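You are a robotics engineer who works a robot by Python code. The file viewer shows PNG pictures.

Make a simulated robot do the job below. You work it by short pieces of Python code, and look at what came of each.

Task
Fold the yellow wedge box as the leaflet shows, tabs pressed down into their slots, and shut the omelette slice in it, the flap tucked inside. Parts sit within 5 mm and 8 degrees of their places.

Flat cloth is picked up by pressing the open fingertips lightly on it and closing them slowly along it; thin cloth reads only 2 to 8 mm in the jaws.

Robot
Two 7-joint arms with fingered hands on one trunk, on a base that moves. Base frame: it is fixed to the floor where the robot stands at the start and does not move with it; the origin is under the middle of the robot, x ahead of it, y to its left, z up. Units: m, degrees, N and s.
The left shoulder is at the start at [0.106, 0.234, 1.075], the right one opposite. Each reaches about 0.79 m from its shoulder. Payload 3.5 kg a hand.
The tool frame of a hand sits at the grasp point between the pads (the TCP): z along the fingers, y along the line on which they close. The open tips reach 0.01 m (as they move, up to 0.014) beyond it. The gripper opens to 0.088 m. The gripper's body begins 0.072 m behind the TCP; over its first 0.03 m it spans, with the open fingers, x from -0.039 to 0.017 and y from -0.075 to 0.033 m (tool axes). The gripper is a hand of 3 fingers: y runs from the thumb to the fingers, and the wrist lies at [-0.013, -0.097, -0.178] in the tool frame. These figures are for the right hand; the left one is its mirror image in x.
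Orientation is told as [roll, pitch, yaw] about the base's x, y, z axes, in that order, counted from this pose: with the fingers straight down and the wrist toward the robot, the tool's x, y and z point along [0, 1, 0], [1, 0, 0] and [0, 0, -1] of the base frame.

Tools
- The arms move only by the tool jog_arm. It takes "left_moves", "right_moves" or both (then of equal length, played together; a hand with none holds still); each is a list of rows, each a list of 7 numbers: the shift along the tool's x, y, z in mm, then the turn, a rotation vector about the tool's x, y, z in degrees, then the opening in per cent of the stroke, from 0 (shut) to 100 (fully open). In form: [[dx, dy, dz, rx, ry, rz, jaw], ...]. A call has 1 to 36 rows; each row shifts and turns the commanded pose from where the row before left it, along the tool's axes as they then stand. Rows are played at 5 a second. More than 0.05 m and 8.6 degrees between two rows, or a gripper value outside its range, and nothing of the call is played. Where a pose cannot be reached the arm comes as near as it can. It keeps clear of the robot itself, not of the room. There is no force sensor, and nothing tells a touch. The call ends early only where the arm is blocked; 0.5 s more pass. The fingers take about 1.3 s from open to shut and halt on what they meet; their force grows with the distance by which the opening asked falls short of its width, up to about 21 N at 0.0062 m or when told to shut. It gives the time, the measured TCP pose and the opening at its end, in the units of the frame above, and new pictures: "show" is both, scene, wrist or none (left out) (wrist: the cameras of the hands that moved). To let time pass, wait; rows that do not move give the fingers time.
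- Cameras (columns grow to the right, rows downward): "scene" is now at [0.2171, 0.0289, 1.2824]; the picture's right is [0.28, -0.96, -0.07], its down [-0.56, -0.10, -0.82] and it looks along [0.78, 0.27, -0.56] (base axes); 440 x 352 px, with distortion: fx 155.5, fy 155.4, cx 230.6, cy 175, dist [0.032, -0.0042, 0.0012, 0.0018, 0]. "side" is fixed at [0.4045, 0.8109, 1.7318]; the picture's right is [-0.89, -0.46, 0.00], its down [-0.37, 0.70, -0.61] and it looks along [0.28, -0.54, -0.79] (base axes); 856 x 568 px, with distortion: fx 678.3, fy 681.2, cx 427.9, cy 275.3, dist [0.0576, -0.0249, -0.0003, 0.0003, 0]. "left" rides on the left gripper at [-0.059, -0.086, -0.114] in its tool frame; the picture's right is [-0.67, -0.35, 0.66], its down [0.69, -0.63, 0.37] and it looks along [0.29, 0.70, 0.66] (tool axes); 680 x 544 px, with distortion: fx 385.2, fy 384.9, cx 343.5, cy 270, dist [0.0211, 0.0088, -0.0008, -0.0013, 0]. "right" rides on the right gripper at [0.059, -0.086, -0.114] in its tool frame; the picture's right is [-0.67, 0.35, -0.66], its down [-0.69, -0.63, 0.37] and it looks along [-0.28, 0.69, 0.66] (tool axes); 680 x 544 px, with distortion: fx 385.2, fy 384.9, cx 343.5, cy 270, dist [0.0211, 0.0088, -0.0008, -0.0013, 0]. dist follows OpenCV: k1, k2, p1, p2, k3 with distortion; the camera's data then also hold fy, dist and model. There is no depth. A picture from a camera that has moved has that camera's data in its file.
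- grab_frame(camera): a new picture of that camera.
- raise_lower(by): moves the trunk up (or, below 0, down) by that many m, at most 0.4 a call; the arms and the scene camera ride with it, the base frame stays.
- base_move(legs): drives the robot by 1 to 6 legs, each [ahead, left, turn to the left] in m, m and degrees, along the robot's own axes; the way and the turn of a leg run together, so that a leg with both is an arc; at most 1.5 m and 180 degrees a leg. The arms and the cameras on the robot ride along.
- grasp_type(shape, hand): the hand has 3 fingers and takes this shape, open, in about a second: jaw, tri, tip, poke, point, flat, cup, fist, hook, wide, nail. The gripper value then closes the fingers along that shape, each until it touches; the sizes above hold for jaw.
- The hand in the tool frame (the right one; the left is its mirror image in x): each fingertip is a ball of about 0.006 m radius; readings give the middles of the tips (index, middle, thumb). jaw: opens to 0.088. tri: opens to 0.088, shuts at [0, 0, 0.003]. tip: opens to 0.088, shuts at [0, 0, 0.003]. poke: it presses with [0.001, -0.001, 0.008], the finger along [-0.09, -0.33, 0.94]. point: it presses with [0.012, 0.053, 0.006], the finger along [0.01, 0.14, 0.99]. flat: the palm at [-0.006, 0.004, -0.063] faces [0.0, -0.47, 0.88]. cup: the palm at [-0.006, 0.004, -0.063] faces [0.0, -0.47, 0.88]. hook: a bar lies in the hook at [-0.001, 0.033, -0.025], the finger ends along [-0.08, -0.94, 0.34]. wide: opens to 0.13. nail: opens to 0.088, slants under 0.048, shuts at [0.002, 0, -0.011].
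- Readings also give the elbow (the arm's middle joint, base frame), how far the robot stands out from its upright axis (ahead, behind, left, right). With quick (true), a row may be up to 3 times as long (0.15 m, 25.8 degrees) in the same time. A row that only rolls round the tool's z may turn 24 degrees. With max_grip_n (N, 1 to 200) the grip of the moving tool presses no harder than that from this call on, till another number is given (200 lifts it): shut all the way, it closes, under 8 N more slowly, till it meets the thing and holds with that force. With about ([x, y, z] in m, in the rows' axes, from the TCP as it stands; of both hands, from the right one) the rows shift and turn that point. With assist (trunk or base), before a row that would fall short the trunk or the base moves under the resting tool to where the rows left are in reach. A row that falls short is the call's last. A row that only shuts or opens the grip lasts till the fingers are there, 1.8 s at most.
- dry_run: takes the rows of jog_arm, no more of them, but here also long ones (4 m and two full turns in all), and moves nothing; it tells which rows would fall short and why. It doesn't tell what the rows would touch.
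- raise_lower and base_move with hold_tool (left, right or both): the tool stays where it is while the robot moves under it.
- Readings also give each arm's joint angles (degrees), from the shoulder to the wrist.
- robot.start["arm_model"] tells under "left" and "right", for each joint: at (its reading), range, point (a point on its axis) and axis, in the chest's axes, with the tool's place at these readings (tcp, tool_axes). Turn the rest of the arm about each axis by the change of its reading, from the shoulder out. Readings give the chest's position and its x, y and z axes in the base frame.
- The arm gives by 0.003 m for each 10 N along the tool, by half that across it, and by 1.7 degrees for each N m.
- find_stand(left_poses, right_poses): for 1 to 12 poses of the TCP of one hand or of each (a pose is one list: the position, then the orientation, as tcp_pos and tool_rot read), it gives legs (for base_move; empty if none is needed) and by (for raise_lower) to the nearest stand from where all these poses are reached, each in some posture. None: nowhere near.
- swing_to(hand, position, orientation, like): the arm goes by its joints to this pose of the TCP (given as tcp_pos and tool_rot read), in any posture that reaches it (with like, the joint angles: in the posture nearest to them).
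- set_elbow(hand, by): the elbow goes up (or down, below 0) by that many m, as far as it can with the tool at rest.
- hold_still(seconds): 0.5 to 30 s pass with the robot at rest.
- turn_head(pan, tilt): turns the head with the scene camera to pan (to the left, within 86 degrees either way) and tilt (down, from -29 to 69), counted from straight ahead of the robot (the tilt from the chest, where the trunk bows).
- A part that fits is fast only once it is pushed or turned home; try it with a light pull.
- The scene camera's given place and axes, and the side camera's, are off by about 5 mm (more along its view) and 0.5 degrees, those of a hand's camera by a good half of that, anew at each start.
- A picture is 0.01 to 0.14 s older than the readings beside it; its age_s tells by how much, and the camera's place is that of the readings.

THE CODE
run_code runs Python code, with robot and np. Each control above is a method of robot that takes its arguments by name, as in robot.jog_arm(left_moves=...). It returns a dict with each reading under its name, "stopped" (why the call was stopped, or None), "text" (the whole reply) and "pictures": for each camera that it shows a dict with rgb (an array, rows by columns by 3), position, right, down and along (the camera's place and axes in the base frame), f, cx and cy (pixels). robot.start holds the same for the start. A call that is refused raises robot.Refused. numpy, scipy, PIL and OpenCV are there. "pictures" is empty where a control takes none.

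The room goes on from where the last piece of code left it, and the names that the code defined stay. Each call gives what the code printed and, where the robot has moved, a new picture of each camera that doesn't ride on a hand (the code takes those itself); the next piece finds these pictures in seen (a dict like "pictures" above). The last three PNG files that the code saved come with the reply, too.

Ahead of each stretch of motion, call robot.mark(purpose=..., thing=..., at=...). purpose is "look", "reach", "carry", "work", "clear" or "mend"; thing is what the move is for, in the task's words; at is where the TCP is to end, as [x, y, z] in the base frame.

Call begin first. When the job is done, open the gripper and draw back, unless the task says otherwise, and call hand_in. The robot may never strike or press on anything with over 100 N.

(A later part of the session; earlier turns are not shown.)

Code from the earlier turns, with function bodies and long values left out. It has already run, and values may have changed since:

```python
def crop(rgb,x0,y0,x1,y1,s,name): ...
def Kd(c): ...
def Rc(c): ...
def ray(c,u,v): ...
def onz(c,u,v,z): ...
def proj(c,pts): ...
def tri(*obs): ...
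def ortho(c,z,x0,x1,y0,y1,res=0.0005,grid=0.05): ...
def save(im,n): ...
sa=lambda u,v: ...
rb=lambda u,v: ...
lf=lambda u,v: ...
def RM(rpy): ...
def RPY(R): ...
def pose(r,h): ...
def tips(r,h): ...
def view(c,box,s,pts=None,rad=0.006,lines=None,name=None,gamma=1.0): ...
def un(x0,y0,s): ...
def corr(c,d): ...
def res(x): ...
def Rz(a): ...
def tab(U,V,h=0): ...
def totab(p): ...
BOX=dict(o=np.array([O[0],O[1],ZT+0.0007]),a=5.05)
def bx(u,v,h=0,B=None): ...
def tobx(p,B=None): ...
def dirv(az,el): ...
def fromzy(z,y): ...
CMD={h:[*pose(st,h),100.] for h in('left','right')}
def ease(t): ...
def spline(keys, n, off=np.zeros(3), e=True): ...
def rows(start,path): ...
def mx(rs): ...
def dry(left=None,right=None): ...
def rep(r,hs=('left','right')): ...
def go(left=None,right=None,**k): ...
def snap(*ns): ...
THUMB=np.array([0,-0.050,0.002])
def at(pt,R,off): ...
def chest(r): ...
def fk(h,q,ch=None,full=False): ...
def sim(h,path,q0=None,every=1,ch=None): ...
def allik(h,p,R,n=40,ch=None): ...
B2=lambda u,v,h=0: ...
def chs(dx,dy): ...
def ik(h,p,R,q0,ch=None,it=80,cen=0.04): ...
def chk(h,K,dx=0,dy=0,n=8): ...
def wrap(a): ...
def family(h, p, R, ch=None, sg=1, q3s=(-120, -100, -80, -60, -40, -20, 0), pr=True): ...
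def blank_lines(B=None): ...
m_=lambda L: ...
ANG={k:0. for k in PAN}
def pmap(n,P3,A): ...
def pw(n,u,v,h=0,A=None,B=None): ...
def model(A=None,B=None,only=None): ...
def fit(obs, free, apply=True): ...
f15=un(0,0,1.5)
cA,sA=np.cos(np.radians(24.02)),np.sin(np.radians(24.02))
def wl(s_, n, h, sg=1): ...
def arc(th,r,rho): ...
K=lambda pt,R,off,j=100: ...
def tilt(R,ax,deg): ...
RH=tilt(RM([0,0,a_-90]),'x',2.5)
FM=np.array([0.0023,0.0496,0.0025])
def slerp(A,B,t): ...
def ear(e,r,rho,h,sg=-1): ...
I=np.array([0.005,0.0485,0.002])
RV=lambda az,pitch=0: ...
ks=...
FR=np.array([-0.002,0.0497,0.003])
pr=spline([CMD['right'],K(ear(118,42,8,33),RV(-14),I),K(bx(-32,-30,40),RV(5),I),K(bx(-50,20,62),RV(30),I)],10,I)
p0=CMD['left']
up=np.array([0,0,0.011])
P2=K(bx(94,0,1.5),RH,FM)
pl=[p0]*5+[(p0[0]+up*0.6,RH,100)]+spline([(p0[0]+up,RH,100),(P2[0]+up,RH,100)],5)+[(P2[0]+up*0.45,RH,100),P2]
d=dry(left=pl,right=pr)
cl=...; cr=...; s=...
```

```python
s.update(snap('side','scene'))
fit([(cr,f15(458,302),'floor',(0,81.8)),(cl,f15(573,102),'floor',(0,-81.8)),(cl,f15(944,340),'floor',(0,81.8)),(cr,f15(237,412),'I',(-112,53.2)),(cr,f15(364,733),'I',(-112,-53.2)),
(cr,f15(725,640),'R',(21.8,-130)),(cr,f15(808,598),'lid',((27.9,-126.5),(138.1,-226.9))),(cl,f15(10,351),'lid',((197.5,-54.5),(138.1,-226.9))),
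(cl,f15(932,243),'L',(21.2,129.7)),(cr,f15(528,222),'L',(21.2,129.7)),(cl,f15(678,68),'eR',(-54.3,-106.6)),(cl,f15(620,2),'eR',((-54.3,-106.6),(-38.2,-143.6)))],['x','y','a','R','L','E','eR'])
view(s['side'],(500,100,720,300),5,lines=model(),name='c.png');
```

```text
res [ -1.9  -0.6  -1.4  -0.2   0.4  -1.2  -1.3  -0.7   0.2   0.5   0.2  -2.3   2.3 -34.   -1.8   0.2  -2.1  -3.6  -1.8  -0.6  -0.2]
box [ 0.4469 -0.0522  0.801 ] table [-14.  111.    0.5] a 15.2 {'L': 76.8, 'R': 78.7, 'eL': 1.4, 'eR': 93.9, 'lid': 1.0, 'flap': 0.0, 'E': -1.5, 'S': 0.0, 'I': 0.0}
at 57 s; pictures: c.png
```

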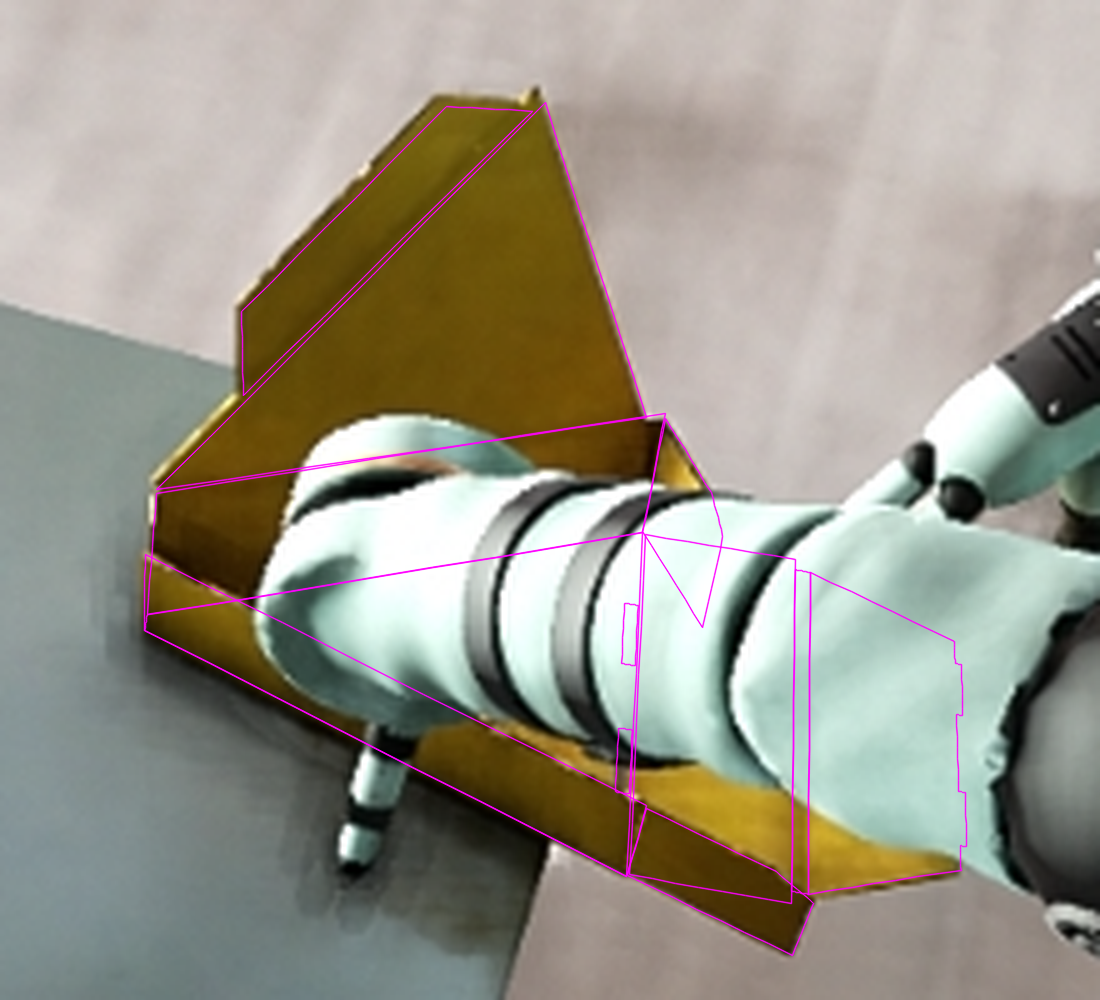

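```python
a_=BOX['a']; M_=np.array([-0.0087,0.0502,0.0033])
def earL(e,L,r,hh,rho):
    return pw('eL',-r*cA+hh*sA,81.8+r*sA+hh*cA,-rho,dict(ANG,L=L,eL=e))
R42=RV(42)
ks=[CMD['right'],K(bx(-46,85,68),R42,M_),K(earL(0,77,44,60,14),R42,M_),K(earL(0,77,45,28,14),R42,M_),K(earL(22,80,46,22,8),R42,M_),K(earL(55,81,46,20,8),R42,M_),K(earL(90,79,46,19,8),R42,M_),K(earL(118,74,46,18,8),R42,M_),K(earL(143,70,46,18,8),R42,M_)]
pr=spline(ks,24,M_); 
print([tobx(p+R@M_).round(0).tolist() for p,R,j in pr])
d=dry(right=pr)
if 'every row' in d['text']:
    robot.mark(purpose='work',thing='left ear of the wedge box',at=[float(v) for v in pr[-1][0]])
    r=go(right=pr); s=snap(); cr,cl=s['right'],s['left']; ANG.update(eL=143,L=70)
    view(cr,(0,0,680,544),1.5,lines=model(),name='a.png'); view(cl,(0,0,680,544),1.5,lines=model(),name='b.png');
```

```text
[[-43.0, 15.0, 62.0], [-45.0, 22.0, 64.0], [-47.0, 30.0, 65.0], [-48.0, 40.0, 66.0], [-49.0, 51.0, 67.0], [-49.0, 63.0, 68.0], [-48.0, 75.0, 68.0], [-45.0, 88.0, 68.0], [-39.0, 104.0, 66.0], [-32.0, 119.0, 61.0], [-29.0, 124.0, 54.0], [-31.0, 122.0, 36.0], [-33.0, 118.0, 24.0], [-40.0, 105.0, 23.0], [-45.0, 90.0, 23.0], [-44.0, 75.0, 24.0], [-40.0, 63.0, 25.0], [-31.0, 51.0, 27.0], [-21.0, 46.0, 28.0], [-10.0, 44.0, 29.0], [-1.0, 41.0, 30.0], [7.0, 42.0, 30.0], [14.0, 43.0, 29.0], [19.0, 45.0, 29.0]]
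{'right_moves': (24, (np.float64(18.2), np.float64(2.1)))}
every row is in reach
right fingertips at the last pose, as now bent (base frame): [[0.442, 0.004, 0.831], [0.453, -0.003, 0.829], [0.392, -0.083, 0.832]]
t 62.2 stopped None
left tcp [0.5223 0.0193 0.8128] rot [0.4, 1.7, -75.3] err mm [-1.  -0.3  5.6] deg [-0.7 -0.6  0. ] open 0.0879
   tips tool [[-5.1, 48.8, 1.8], [9.6, 50.6, 3.2], [-0.1, -49.4, 1.6]] box [[86.0, 0.6, 8.5], [100.7, -1.3, 7.2], [91.8, 98.7, 11.7]]
   q [120.3, 31.1, -131.9, 69.8, -8.1, 34.2, 98.8] elbow [0.3081, 0.2419, 1.1543]
right tcp [ 0.4179 -0.0406  0.8347] rot [-0.1, -0.2, 57.2] err mm [-0.6  0.5  1.7] deg [ 0.1 -0.2  0. ] open 0.0857
   tips tool [[5.4, 49.5, 2.5], [-8.7, 49.2, 2.5], [0.0, -50.3, 0.8]] box [[8.2, 55.9, 31.4], [17.4, 45.3, 31.4], [-62.3, -14.9, 32.7]]
   q [65.2, 44.4, -45.6, 111.1, 85.2, -82.3, 36.2] elbow [0.2479, -0.3778, 0.9464]
at 62 s; pictures: scene, side, a.png, b.png
```

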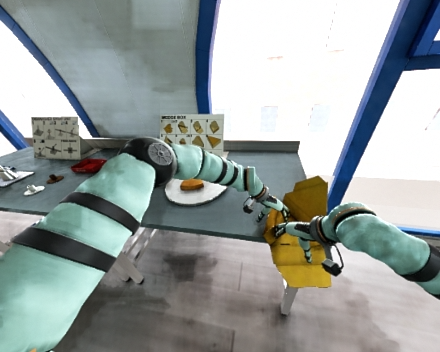

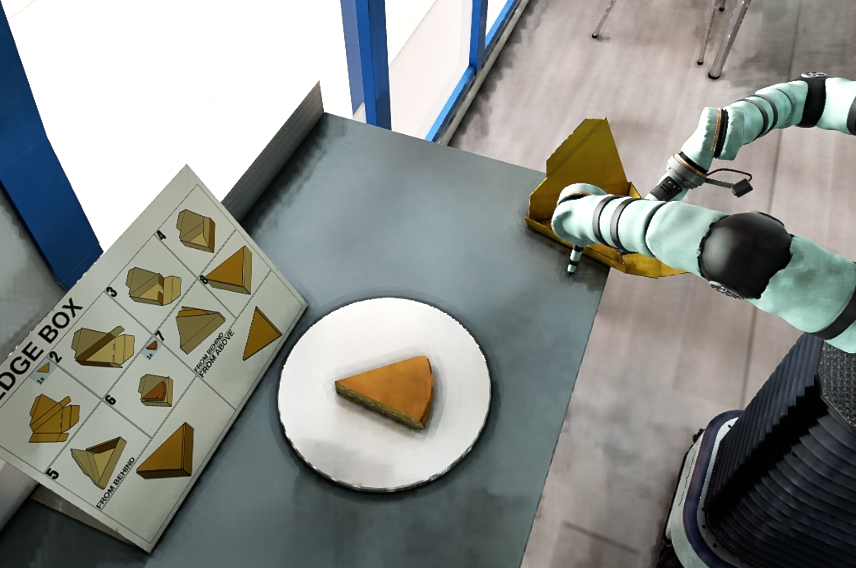

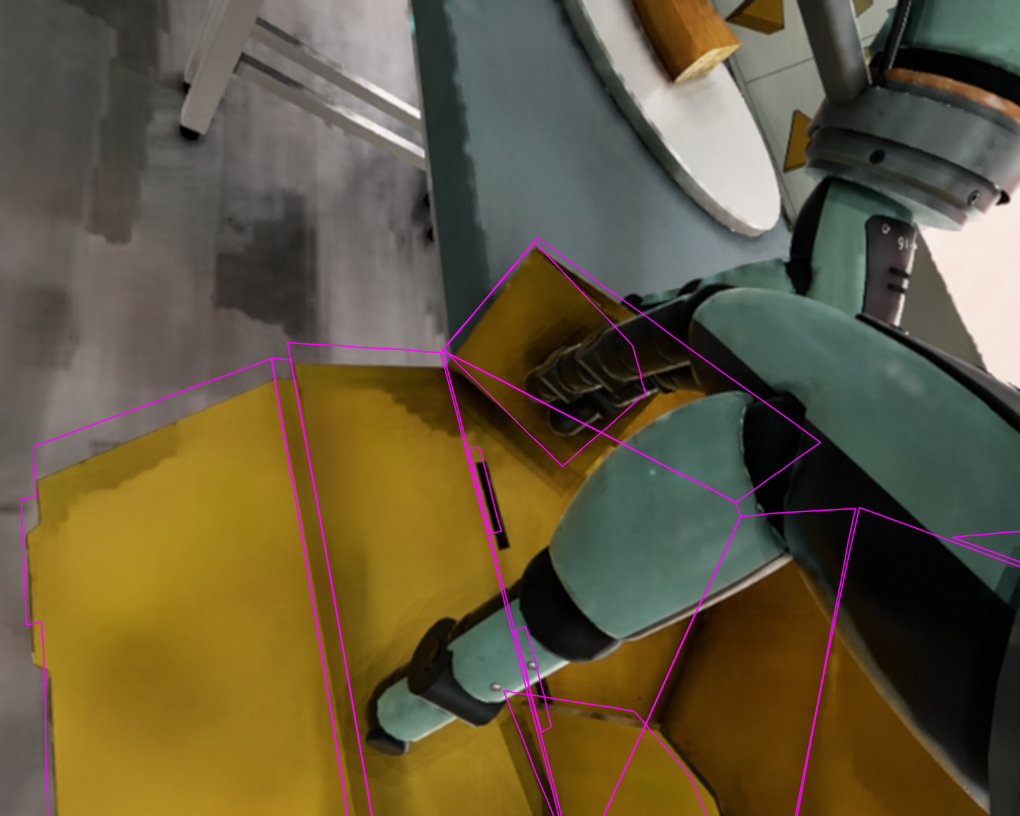

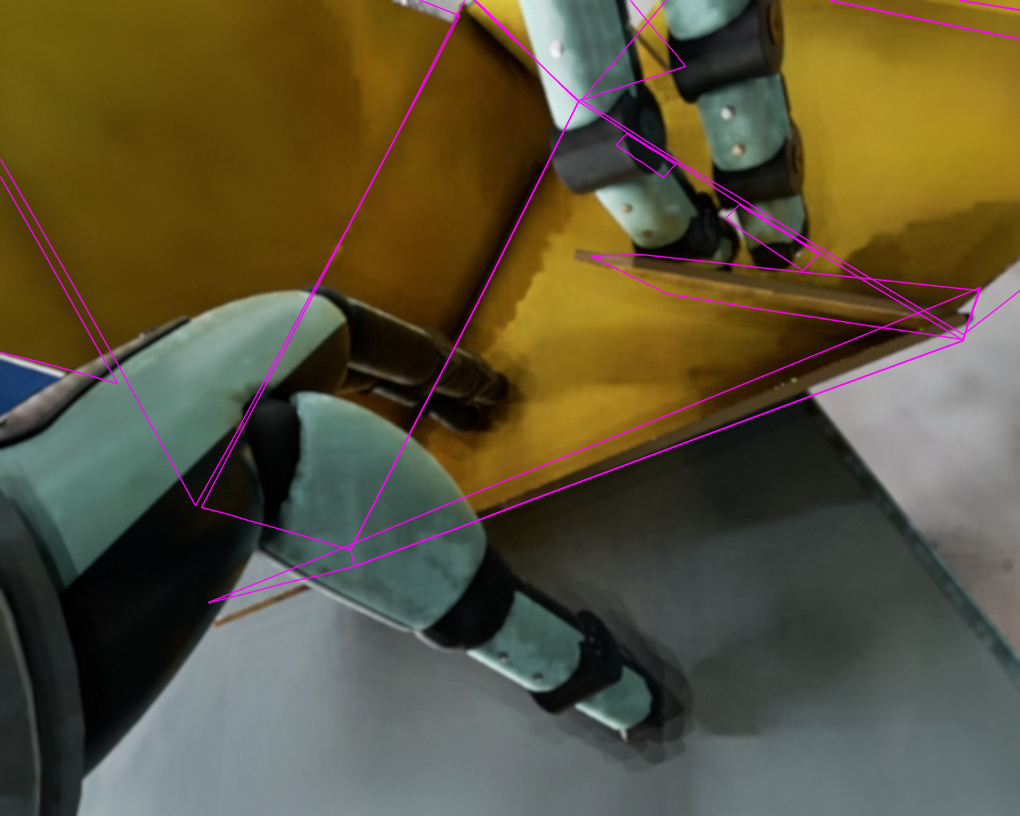

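```python
fit([(cr,f15(447,367),'floor',(0,81.8)),(cr,f15(293,363),'E',(-55.4,81)),(cr,f15(38,480),'I',(-112,53.2)),(cr,f15(488,463),'floor',(5.2,45)),(cr,f15(509,547),'floor',(5.2,15.4)),(cr,f15(34,663),'I',(-114.2,17.9)),
(cl,f15(215,624),'L',(196.2,51.8)),(cl,f15(972,316),'L',(21.2,129.7)),(cr,f15(537,246),'L',(21.2,129.7)),(cl,f15(577,256),'eL',(-38.2,143.6)),(cr,f15(657,727),'eR',(-38.2,-143.6)),(cl,f15(520,195),'floor',((0,-81.8),(175,-3.8)))],['x','y','a','L','eL','eR'])
a_=BOX['a']
print((RV(0,45)@[0,0,1]))
def inner(E,b,r,rho,v=0,fs=0.5): return pw('I',-60.9-r,v,-rho,dict(ANG,E=E,S=b*fs,I=b*(1-fs)))
ks=[CMD['right'],K(bx(-12,32,36),RV(34),FR),K(bx(-60,12,36),RV(20,8),FR),K(bx(-112,2,28),RV(10,32),FR),K(bx(-133,0,2),RV(6,44),FR),K(bx(-124,0,-20),RV(6,46),FR),K(bx(-104,0,-21),RV(6,46),FR)]
p1=spline(ks,17,FR)
ks2=[p1[-1],K(inner(12,2,40,14),RV(5,46),FR),K(inner(30,6,40,10),RV(4,46),FR),K(inner(50,10,39,7.5),RV(3,44),FR),K(inner(70,16,38,7.5),RV(2,36),FR),K(inner(86,24,38,7.5),RV(0,25),FR)]
p2=spline(ks2,15,FR)
for p,R,j in p1+p2: print(tobx(p+R@FR).round(0),tobx(p+R@THUMB).round(0),(p+R@[-0.013,-0.097,-0.178]).round(2))
d=dry(right=p1+p2)
```

```text
res [-0.8 -1.6 -1.2  0.3  0.1  0.9 -2.6 -0.5 -1.1 -0.   0.8  2.  -1.7 -1.6 -1.5  1.1 -1.4 -2.4  0.6  0.1 -2.4 -0.9  0.9]
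box [ 0.4498 -0.0574  0.801 ] table [-11.6 105.5   0.5] a 16.1 {'L': 61.7, 'R': 78.7, 'eL': 140.8, 'eR': 97.1, 'lid': 1.0, 'flap': 0.0, 'E': -1.5, 'S': 0.0, 'I': 0.0}
[ 0.6793  0.1962 -0.7071]
[ 6. 48. 32.] [-72. -13.  33.] [ 0.37 -0.14  1.01]
[-4. 39. 35.] [-85. -19.  36.] [ 0.36 -0.14  1.02]
[-15.  30.  36.] [-100.  -23.   36.] [ 0.34 -0.15  1.02]
[-28.  23.  36.] [-116.  -24.   33.] [ 0.32 -0.16  1.01]
[-42.  18.  36.] [-132.  -24.   29.] [ 0.29 -0.17  1.01]
[-56.  13.  36.] [-149.  -21.   25.] [ 0.27 -0.17  1.  ]
[-68.  10.  36.] [-162.  -20.   17.] [ 0.24 -0.18  0.99]
[-80.   7.  35.] [-172.  -19.    8.] [ 0.22 -0.18  0.97]
[-90.   5.  33.] [-181.  -17.   -2.] [ 0.19 -0.19  0.95]
[-100.    4.   31.] [-189.  -14.  -12.] [ 0.17 -0.19  0.93]
[-110.    2.   29.] [-195.  -11.  -22.] [ 0.15 -0.19  0.91]
[-120.    1.   24.] [-201.   -9.  -33.] [ 0.14 -0.19  0.89]
[-129.    0.   15.] [-206.   -8.  -48.] [ 0.12 -0.19  0.86]
[-133.    0.    3.] [-206.   -6.  -65.] [ 0.11 -0.19  0.83]
[-127.    0.  -16.] [-198.   -5.  -87.] [ 0.12 -0.19  0.81]
[-117.   -0.  -21.] [-186.   -5.  -92.] [ 0.13 -0.19  0.8 ]
[-104.   -0.  -21.] [-174.   -5.  -92.] [ 0.14 -0.18  0.8 ]
[-104.   -0.  -14.] [-174.   -5.  -85.] [ 0.14 -0.18  0.81]
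[-103.   -0.   -4.] [-173.   -5.  -75.] [ 0.14 -0.18  0.82]
[-102.   -0.    9.] [-172.   -4.  -62.] [ 0.14 -0.18  0.83]
[-99.  -0.  24.] [-169.   -4.  -47.] [ 0.14 -0.18  0.85]
[-93.  -0.  41.] [-163.   -3.  -30.] [ 0.15 -0.17  0.86]
[-84.  -0.  56.] [-155.   -3.  -14.] [ 0.15 -0.17  0.88]
[-71.   0.  71.] [-143.   -2.    2.] [ 0.17 -0.16  0.9 ]
[-57.   0.  82.] [-132.   -2.   16.] [ 0.18 -0.16  0.92]
[-42.  -0.  90.] [-121.   -1.   28.] [ 0.2  -0.15  0.94]
[-30.  -0.  94.] [-111.   -1.   37.] [ 0.21 -0.15  0.96]
[-20.  -0.  96.] [-104.   -0.   43.] [ 0.22 -0.14  0.97]
[-12.  -0.  97.] [-98.   1.  48.] [ 0.23 -0.14  0.98]
[-5. -0. 98.] [-94.   1.  52.] [ 0.24 -0.13  0.99]
[-1. -0. 98.] [-91.   2.  55.] [ 0.25 -0.13  1.  ]
[ 2. -0. 98.] [-89.   2.  57.] [ 0.25 -0.13  1.  ]
{'right_moves': (32, (np.float64(22.0), np.float64(5.4)))}
right hand would fall short: row 9, 10, 11, 12, 13, 14 (row 9: joint 4 at its end (1 is at the shoulder); short by 0.01 m and 5.0 degrees; another posture of the arm reaches the last pose; with assist the robot looks for a place from which the rows are in reach)
right fingertips at the last pose, as now bent (base frame): [[0.45, -0.05, 0.901], [0.453, -0.063, 0.899], [0.364, -0.08, 0.859]]
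at 62 s; pictures: scene, side
```

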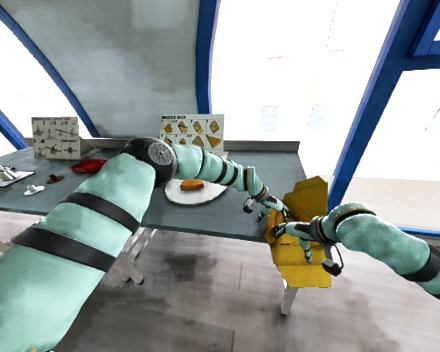

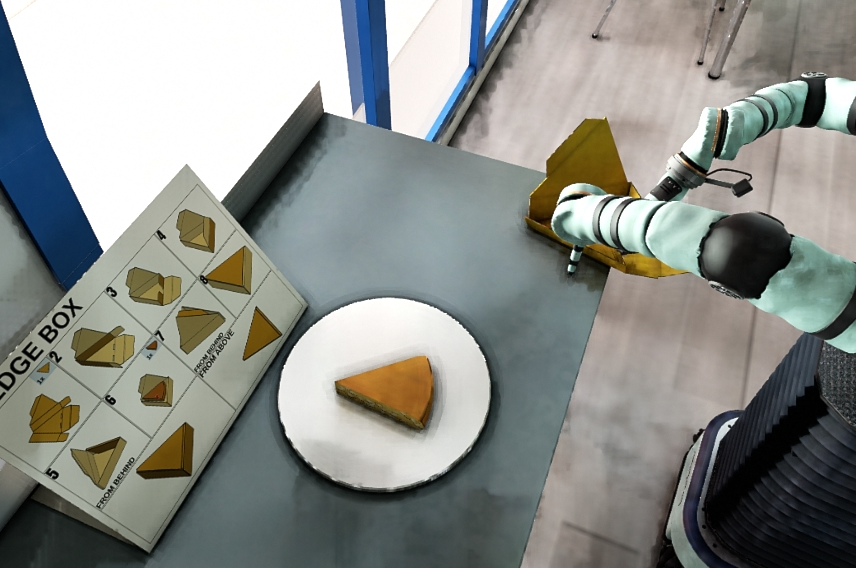

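```python
ks=[CMD['right'],K(bx(-16,30,36),RV(43),FR),K(bx(-66,-14,36),RV(46,8),FR),K(bx(-108,-56,28),RV(50,32),FR),K(bx(-124,-72,2),RV(50,44),FR),K(bx(-117,-62,-20),RV(50,46),FR),K(bx(-99,-41,-22),RV(50,46),FR)]
p1=spline(ks,16,FR)
ks2=[p1[-1],K(inner(12,2,37,15,-38),RV(47,46),FR),K(inner(30,6,38,11,-30),RV(40,46),FR),K(inner(50,10,38,8,-20),RV(30,43),FR),K(inner(70,16,38,8,-9),RV(18,34),FR),K(inner(86,24,38,7.5,0),RV(8,22),FR)]
p2=spline(ks2,15,FR)
d=dry(right=p1+p2)
if 'every row' in d['text']:
    robot.mark(purpose='reach',thing='end wall of the wedge box',at=[float(v) for v in p1[-1][0]])
    r=go(right=p1); s=snap(); cr,cl=s['right'],s['left']; ANG.update(eL=95,L=75)
    view(cr,(0,0,680,544),1.5,lines=model(),name='a.png'); view(cl,(0,0,680,544),1.5,lines=model(),name='b.png');
```

```text
{'right_moves': (31, (np.float64(26.2), np.float64(5.3)))}
every row is in reach
right fingertips at the last pose, as now bent (base frame): [[0.449, -0.05, 0.9], [0.454, -0.063, 0.899], [0.366, -0.092, 0.864]]
t 65.8 stopped None
left tcp [0.5231 0.019  0.8132] rot [0.5, 1.6, -75.3] err mm [-0.2 -0.6  6. ] deg [-0.7 -0.7  0. ] open 0.0875
   tips tool [[-5.1, 48.8, 1.8], [10.0, 49.4, 3.8], [-0.1, -49.4, 1.6]] box [[85.4, 4.5, 9.0], [100.5, 3.6, 7.1], [92.8, 102.5, 12.0]]
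   q [120.3, 31.1, -131.8, 69.7, -8.1, 34.3, 98.8] elbow [0.3081, 0.2419, 1.1543]
right tcp [ 0.3499 -0.158   0.7444] rot [0.1, -46.1, 66.0] err mm [ 0.6 -1.  -0.9] deg [ 0.1  0.  -0. ] open 0.0862
   tips tool [[5.4, 49.5, 2.5], [-9.2, 50.0, 4.4], [0.0, -50.3, 0.8]] box [[-104.7, -37.8, -22.7], [-92.4, -45.9, -23.6], [-145.9, -95.2, -93.4]]
   q [8.1, 37.1, -8.3, 106.6, 128.3, -56.2, -65.5] elbow [0.0035, -0.4194, 0.8129]
at 66 s; pictures: scene, side, a.png, b.png
```

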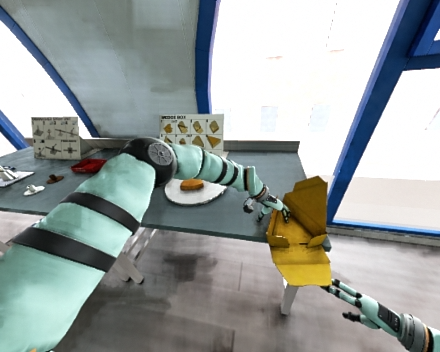

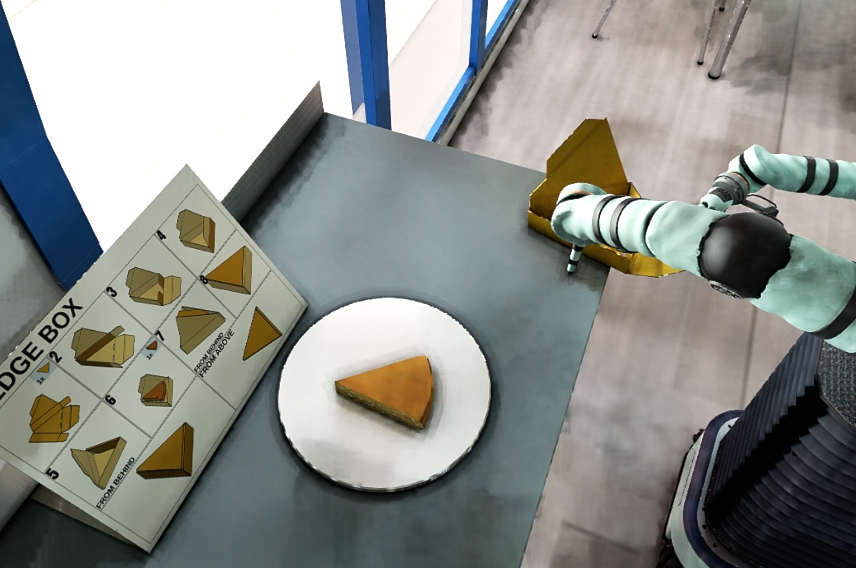

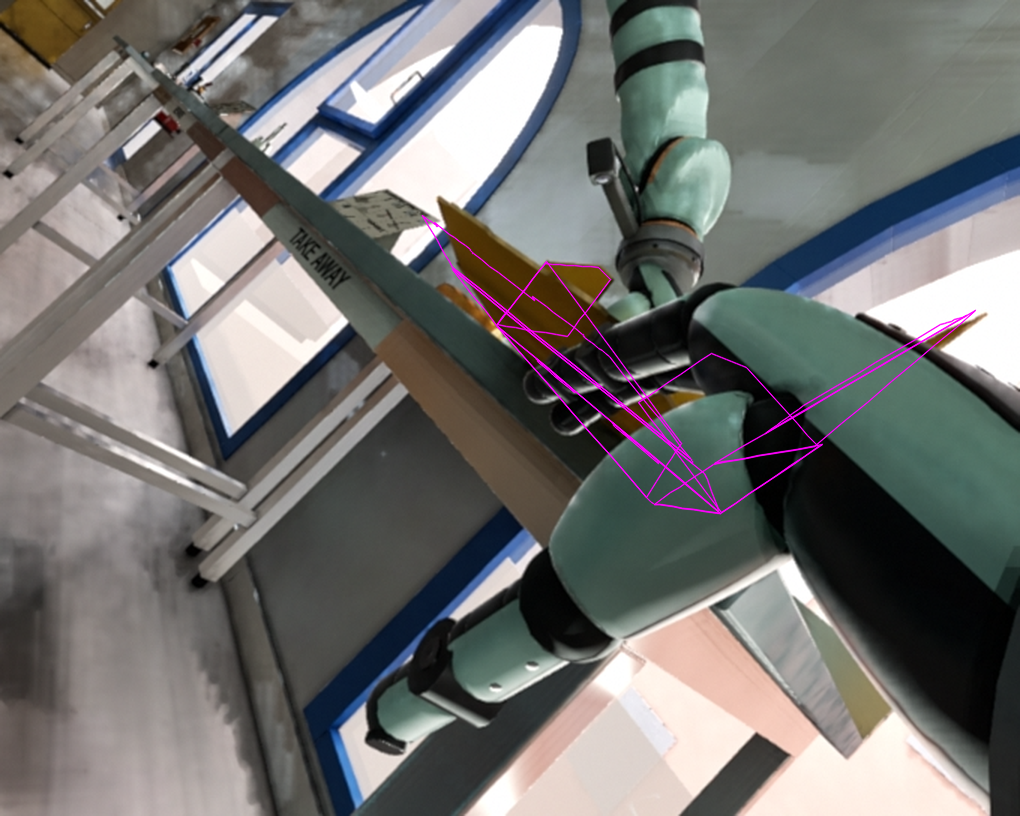

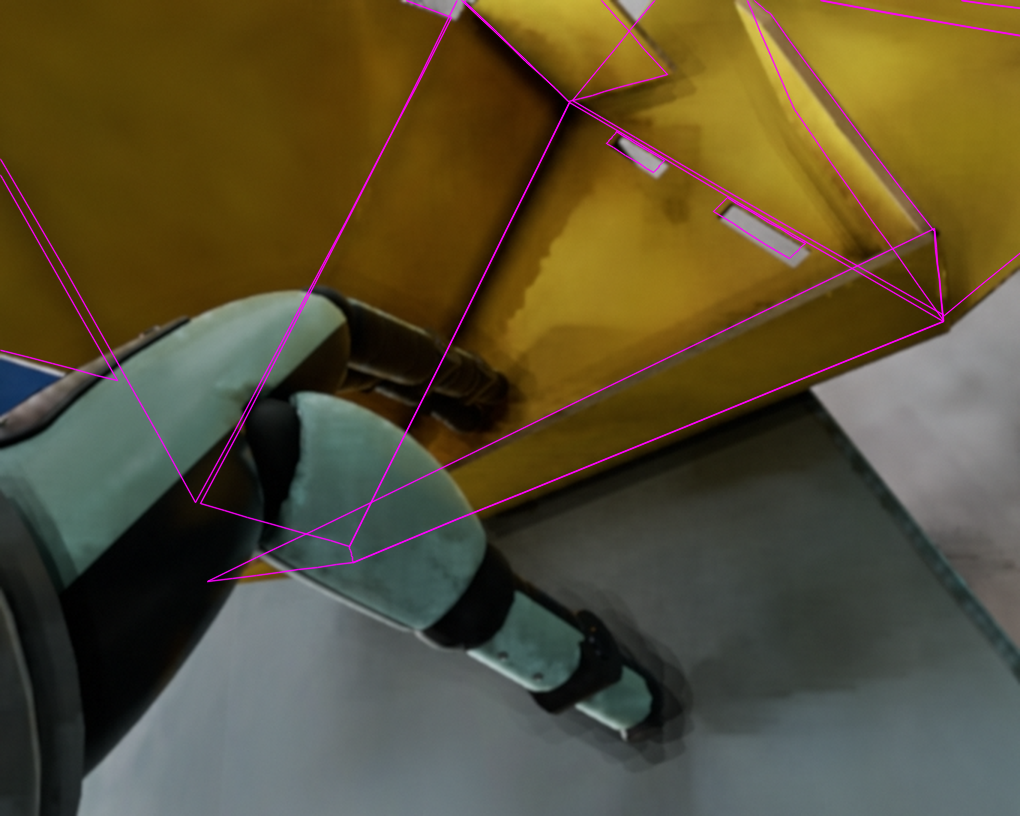

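```python
robot.mark(purpose='work',thing='end wall of the wedge box',at=[float(v) for v in p2[-1][0]])
r=go(right=p2); s=snap(); cr,cl=s['right'],s['left']; ANG.update(E=86,S=12,I=12,eL=112,eR=112,L=74,R=77)
view(cr,(0,0,680,544),1.5,lines=model(),name='a.png'); view(cl,(0,0,680,544),1.5,lines=model(),name='b.png');
```

```text
t 69.2 stopped None
left tcp [0.5238 0.0176 0.8132] rot [0.5, 1.6, -75.3] err mm [ 0.5 -2.   6. ] deg [-0.7 -0.7  0. ] open 0.088
   tips tool [[-5.1, 48.8, 1.8], [10.0, 49.4, 3.8], [-0.1, -49.4, 1.6]] box [[85.7, 2.9, 9.0], [100.8, 2.0, 7.1], [93.1, 100.9, 12.0]]
   q [120.3, 31.2, -131.8, 69.8, -8.1, 34.3, 98.7] elbow [0.3093, 0.2414, 1.1559]
right tcp [ 0.4065 -0.0722  0.8847] rot [0.0, -22.1, 24.3] err mm [-1.2  2.1  1.5] deg [ 0.  -0.1  0.2] open 0.0852
   tips tool [[5.4, 49.5, 2.5], [-10.8, 50.0, 2.7], [0.0, -50.3, 0.8]] box [[-0.1, 9.8, 100.0], [2.7, -6.1, 100.0], [-91.5, -8.8, 64.0]]
   q [35.7, 14.0, -16.8, 134.3, 46.2, -108.5, 50.0] elbow [0.1406, -0.2789, 0.7924]
at 69 s; pictures: scene, side, a.png, b.png
```

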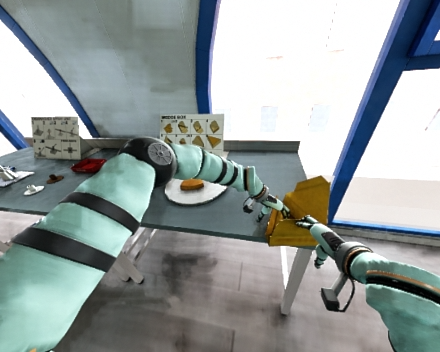

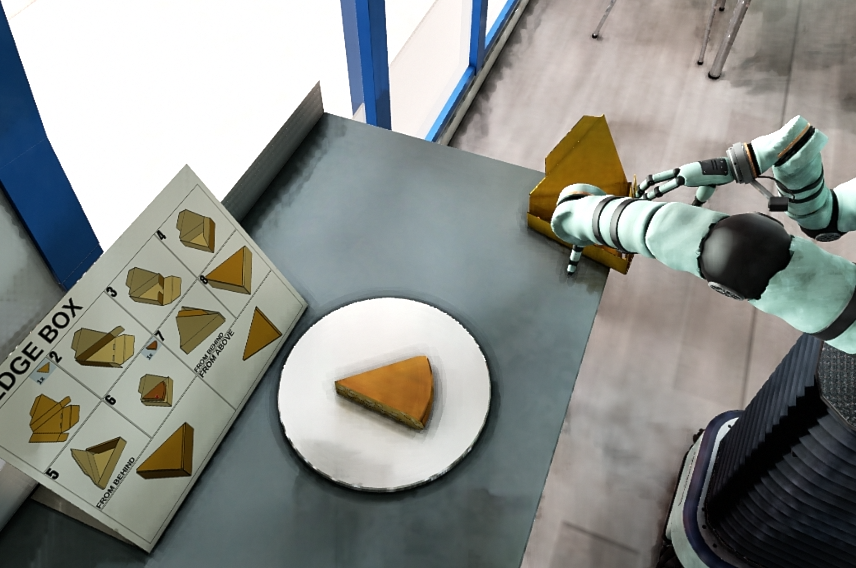

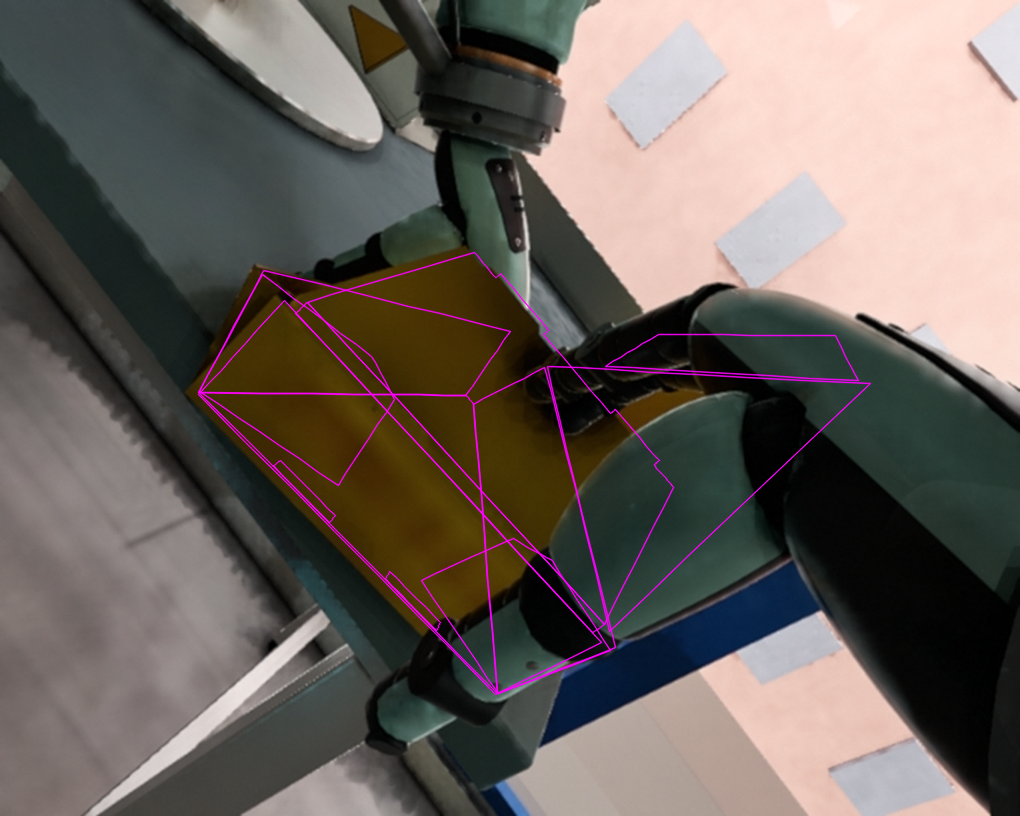

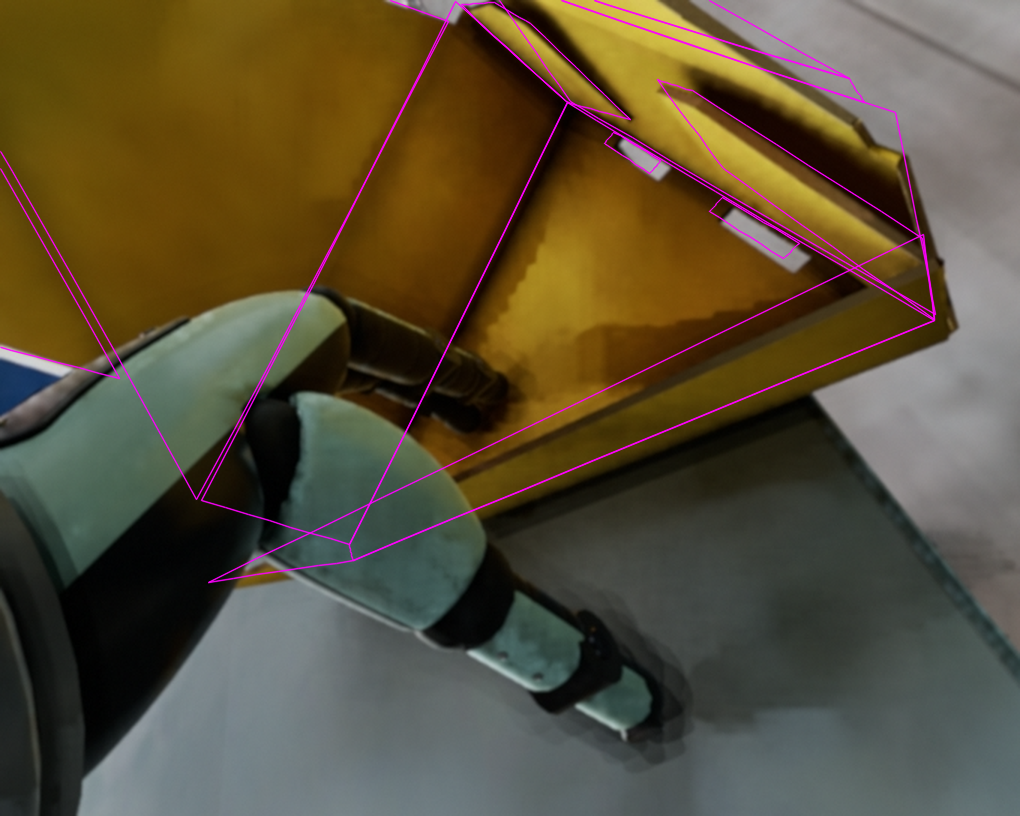

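```python
fit([(cl,f15(793,273),'floor',(5.2,45)),(cl,f15(720,219),'floor',(5.2,15.4)),(cl,f15(657,181),'floor',(5.2,-15.4)),(cl,f15(610,147),'floor',(5.2,-45)),(cl,f15(570,104),'floor',(0,-81.8)),
(cl,f15(235,585),'L',(196.2,51.8)),(cl,f15(600,420),'L',((21.2,129.7),(196.2,51.8))),(cr,f15(258,265),'L',(21.2,129.7)),(cr,f15(277,294),'E',(-55.4,81)),(cl,f15(858,122),'I',(-114.2,42.4)),(cl,f15(900,157),'I',(-112,53.2)),(cr,f15(466,246),'I',(-112,53.2))],['x','y','a','L','E','S'])
a_=BOX['a']
def grip(pf,R,D):
    # finger pair centre at pf, D mm between finger and thumb centres
    w=D-12.5; off=np.array([-0.002,(6.3+w/2)/1000,0.003]); return (pf-R@off,R,min(100,w/0.875))
ks=[CMD['right'],grip(inner(91,45,39,7.5),RV(4,14),98),grip(inner(91,70,39,7.5),RV(1,6),88),grip(inner(91,95,38,7.5),RV(0,0),74)]
pr=spline(ks,11); print([(tobx(p).round(0).tolist(),round(j)) for p,R,j in pr])
d=dry(right=pr)
if 'every row' in d['text']:
    robot.mark(purpose='work',thing='inner end wall of the wedge box',at=[float(v) for v in pr[-1][0]])
    r=go(right=pr); s=snap(); cr,cl=s['right'],s['left']; ANG.update(E=91,S=47,I=48,eL=116,eR=116,L=80,R=80)
    view(cr,(0,0,680,544),1.5,lines=model(only=['floor','L','R','E','S','I']),name='a.png'); view(cl,(0,0,680,544),1.5,lines=model(only=['floor','L','R','E','S','I']),name='b.png');
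```

```text
res [   1.1    1.1   -0.3    2.2    1.5   -0.6    2.1    0.4    4.3   -0.3  -19.1    1.1   -1.8   -1.    -6.2  -86.9   37.8 -133.7    2.4 -130.6  -11.7  -72.8
   60.2]
box [ 0.4487 -0.0515  0.801 ] table [-12.1 111.5   0.5] a 14.7 {'L': 74.5, 'R': 77.0, 'eL': 112.0, 'eR': 112.0, 'lid': 1.0, 'flap': 0.0, 'E': 38.4, 'S': 106.3, 'I': 12.0}
[([-43.0, -10.0, 82.0], 100), ([-38.0, -8.0, 83.0], 99), ([-33.0, -5.0, 83.0], 99), ([-27.0, -3.0, 83.0], 98), ([-21.0, -1.0, 83.0], 96), ([-15.0, 0.0, 81.0], 92), ([-10.0, 1.0, 79.0], 89), ([-5.0, 1.0, 76.0], 84), ([-0.0, 2.0, 72.0], 78), ([3.0, 2.0, 67.0], 73), ([6.0, 2.0, 65.0], 70)]
{'right_moves': (11, (np.float64(6.4), np.float64(2.9)))}
every row is in reach
right fingertips at the last pose, as now bent (base frame): [[0.501, -0.03, 0.864], [0.505, -0.044, 0.863], [0.405, -0.06, 0.865]]
t 71.9 stopped None
left tcp [0.5221 0.0192 0.8122] rot [0.5, 1.7, -75.2] err mm [-1.2 -0.4  5. ] deg [-0.6 -0.7  0.1] open 0.0881
   tips tool [[-5.1, 48.8, 1.8], [10.2, 49.3, 2.5], [-0.1, -49.4, 1.6]] box [[83.9, 1.0, 7.9], [99.2, 0.5, 7.3], [88.8, 99.1, 11.1]]
   q [120.2, 31.0, -131.9, 69.4, -8.1, 34.5, 98.8] elbow [0.3082, 0.242, 1.1554]
right tcp [ 0.4524 -0.0479  0.8703] rot [0.3, -0.7, 14.6] err mm [-1.2  0.2  4.8] deg [ 0.5 -0.6 -0.1] open 0.0564
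   tips tool [[4.9, 33.9, 2.0], [-8.5, 33.0, 2.2], [-0.1, -36.4, 3.2]] box [[38.4, 7.4, 67.7], [37.5, -6.0, 67.5], [-31.9, 2.5, 65.7]]
   q [55.4, 12.1, -20.2, 110.7, 64.6, -134.7, 77.7] elbow [0.2265, -0.2452, 0.8516]
at 72 s; pictures: scene, side, a.png, b.png
```

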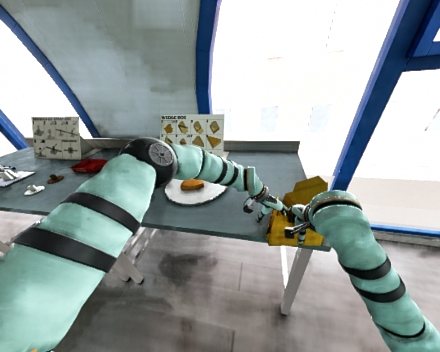

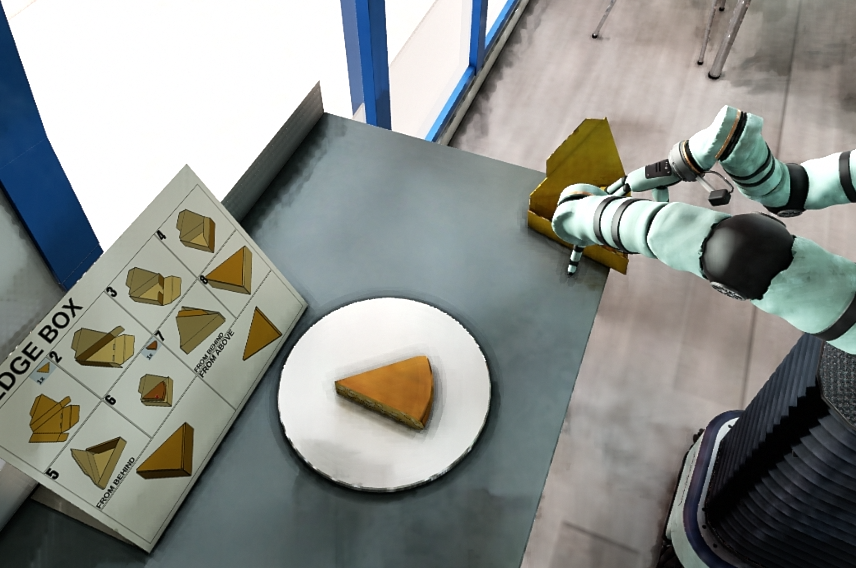

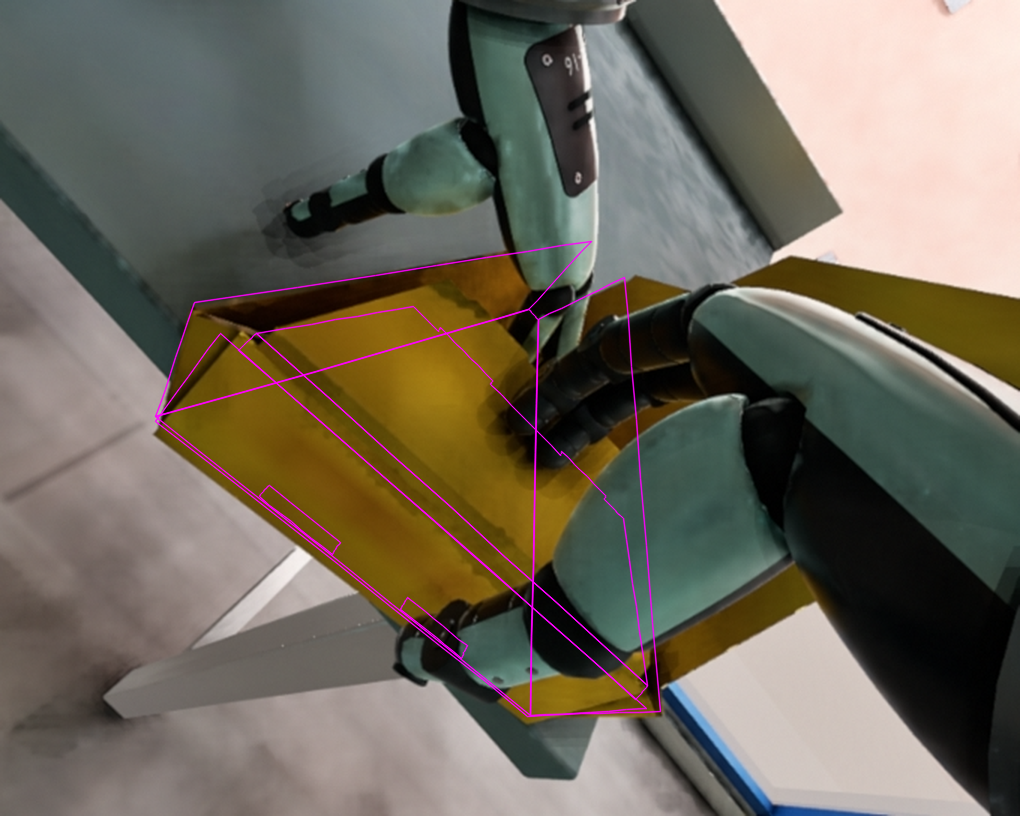

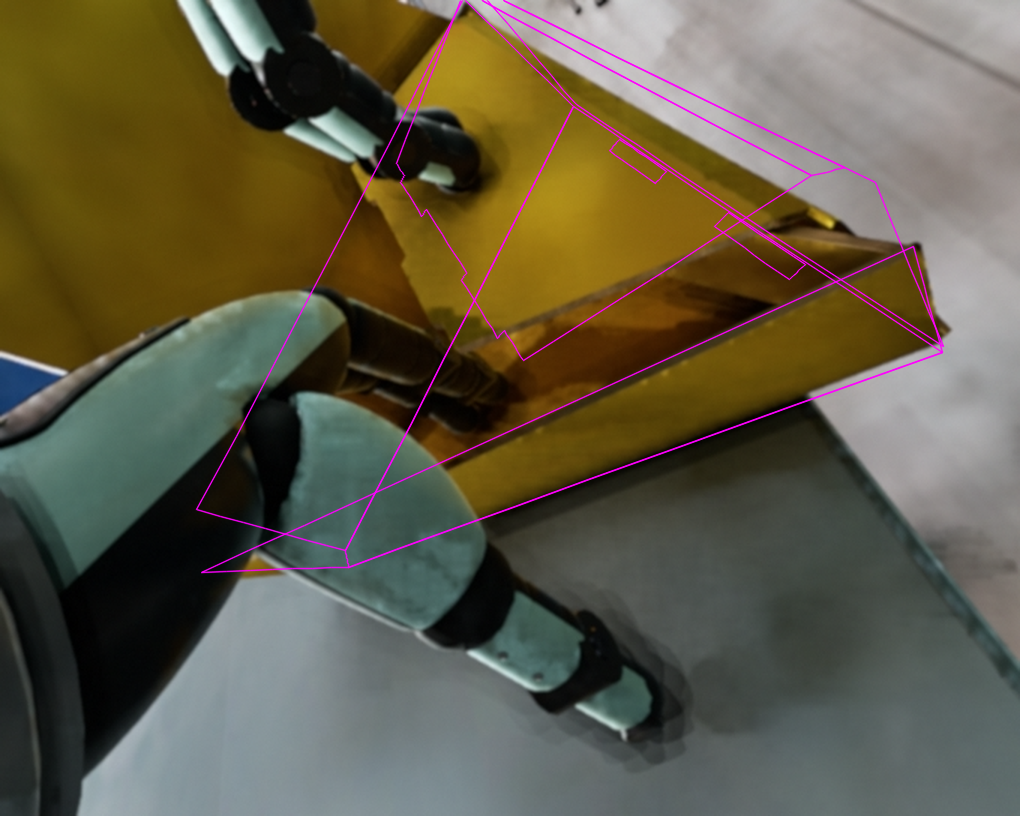

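```python
view(cl,(220,0,660,280),3,name='a.png',gamma=0.6); view(cr,(80,150,480,500),3,name='b.png',gamma=0.6);
```

```text
at 72 s; pictures: a.png, b.png
```

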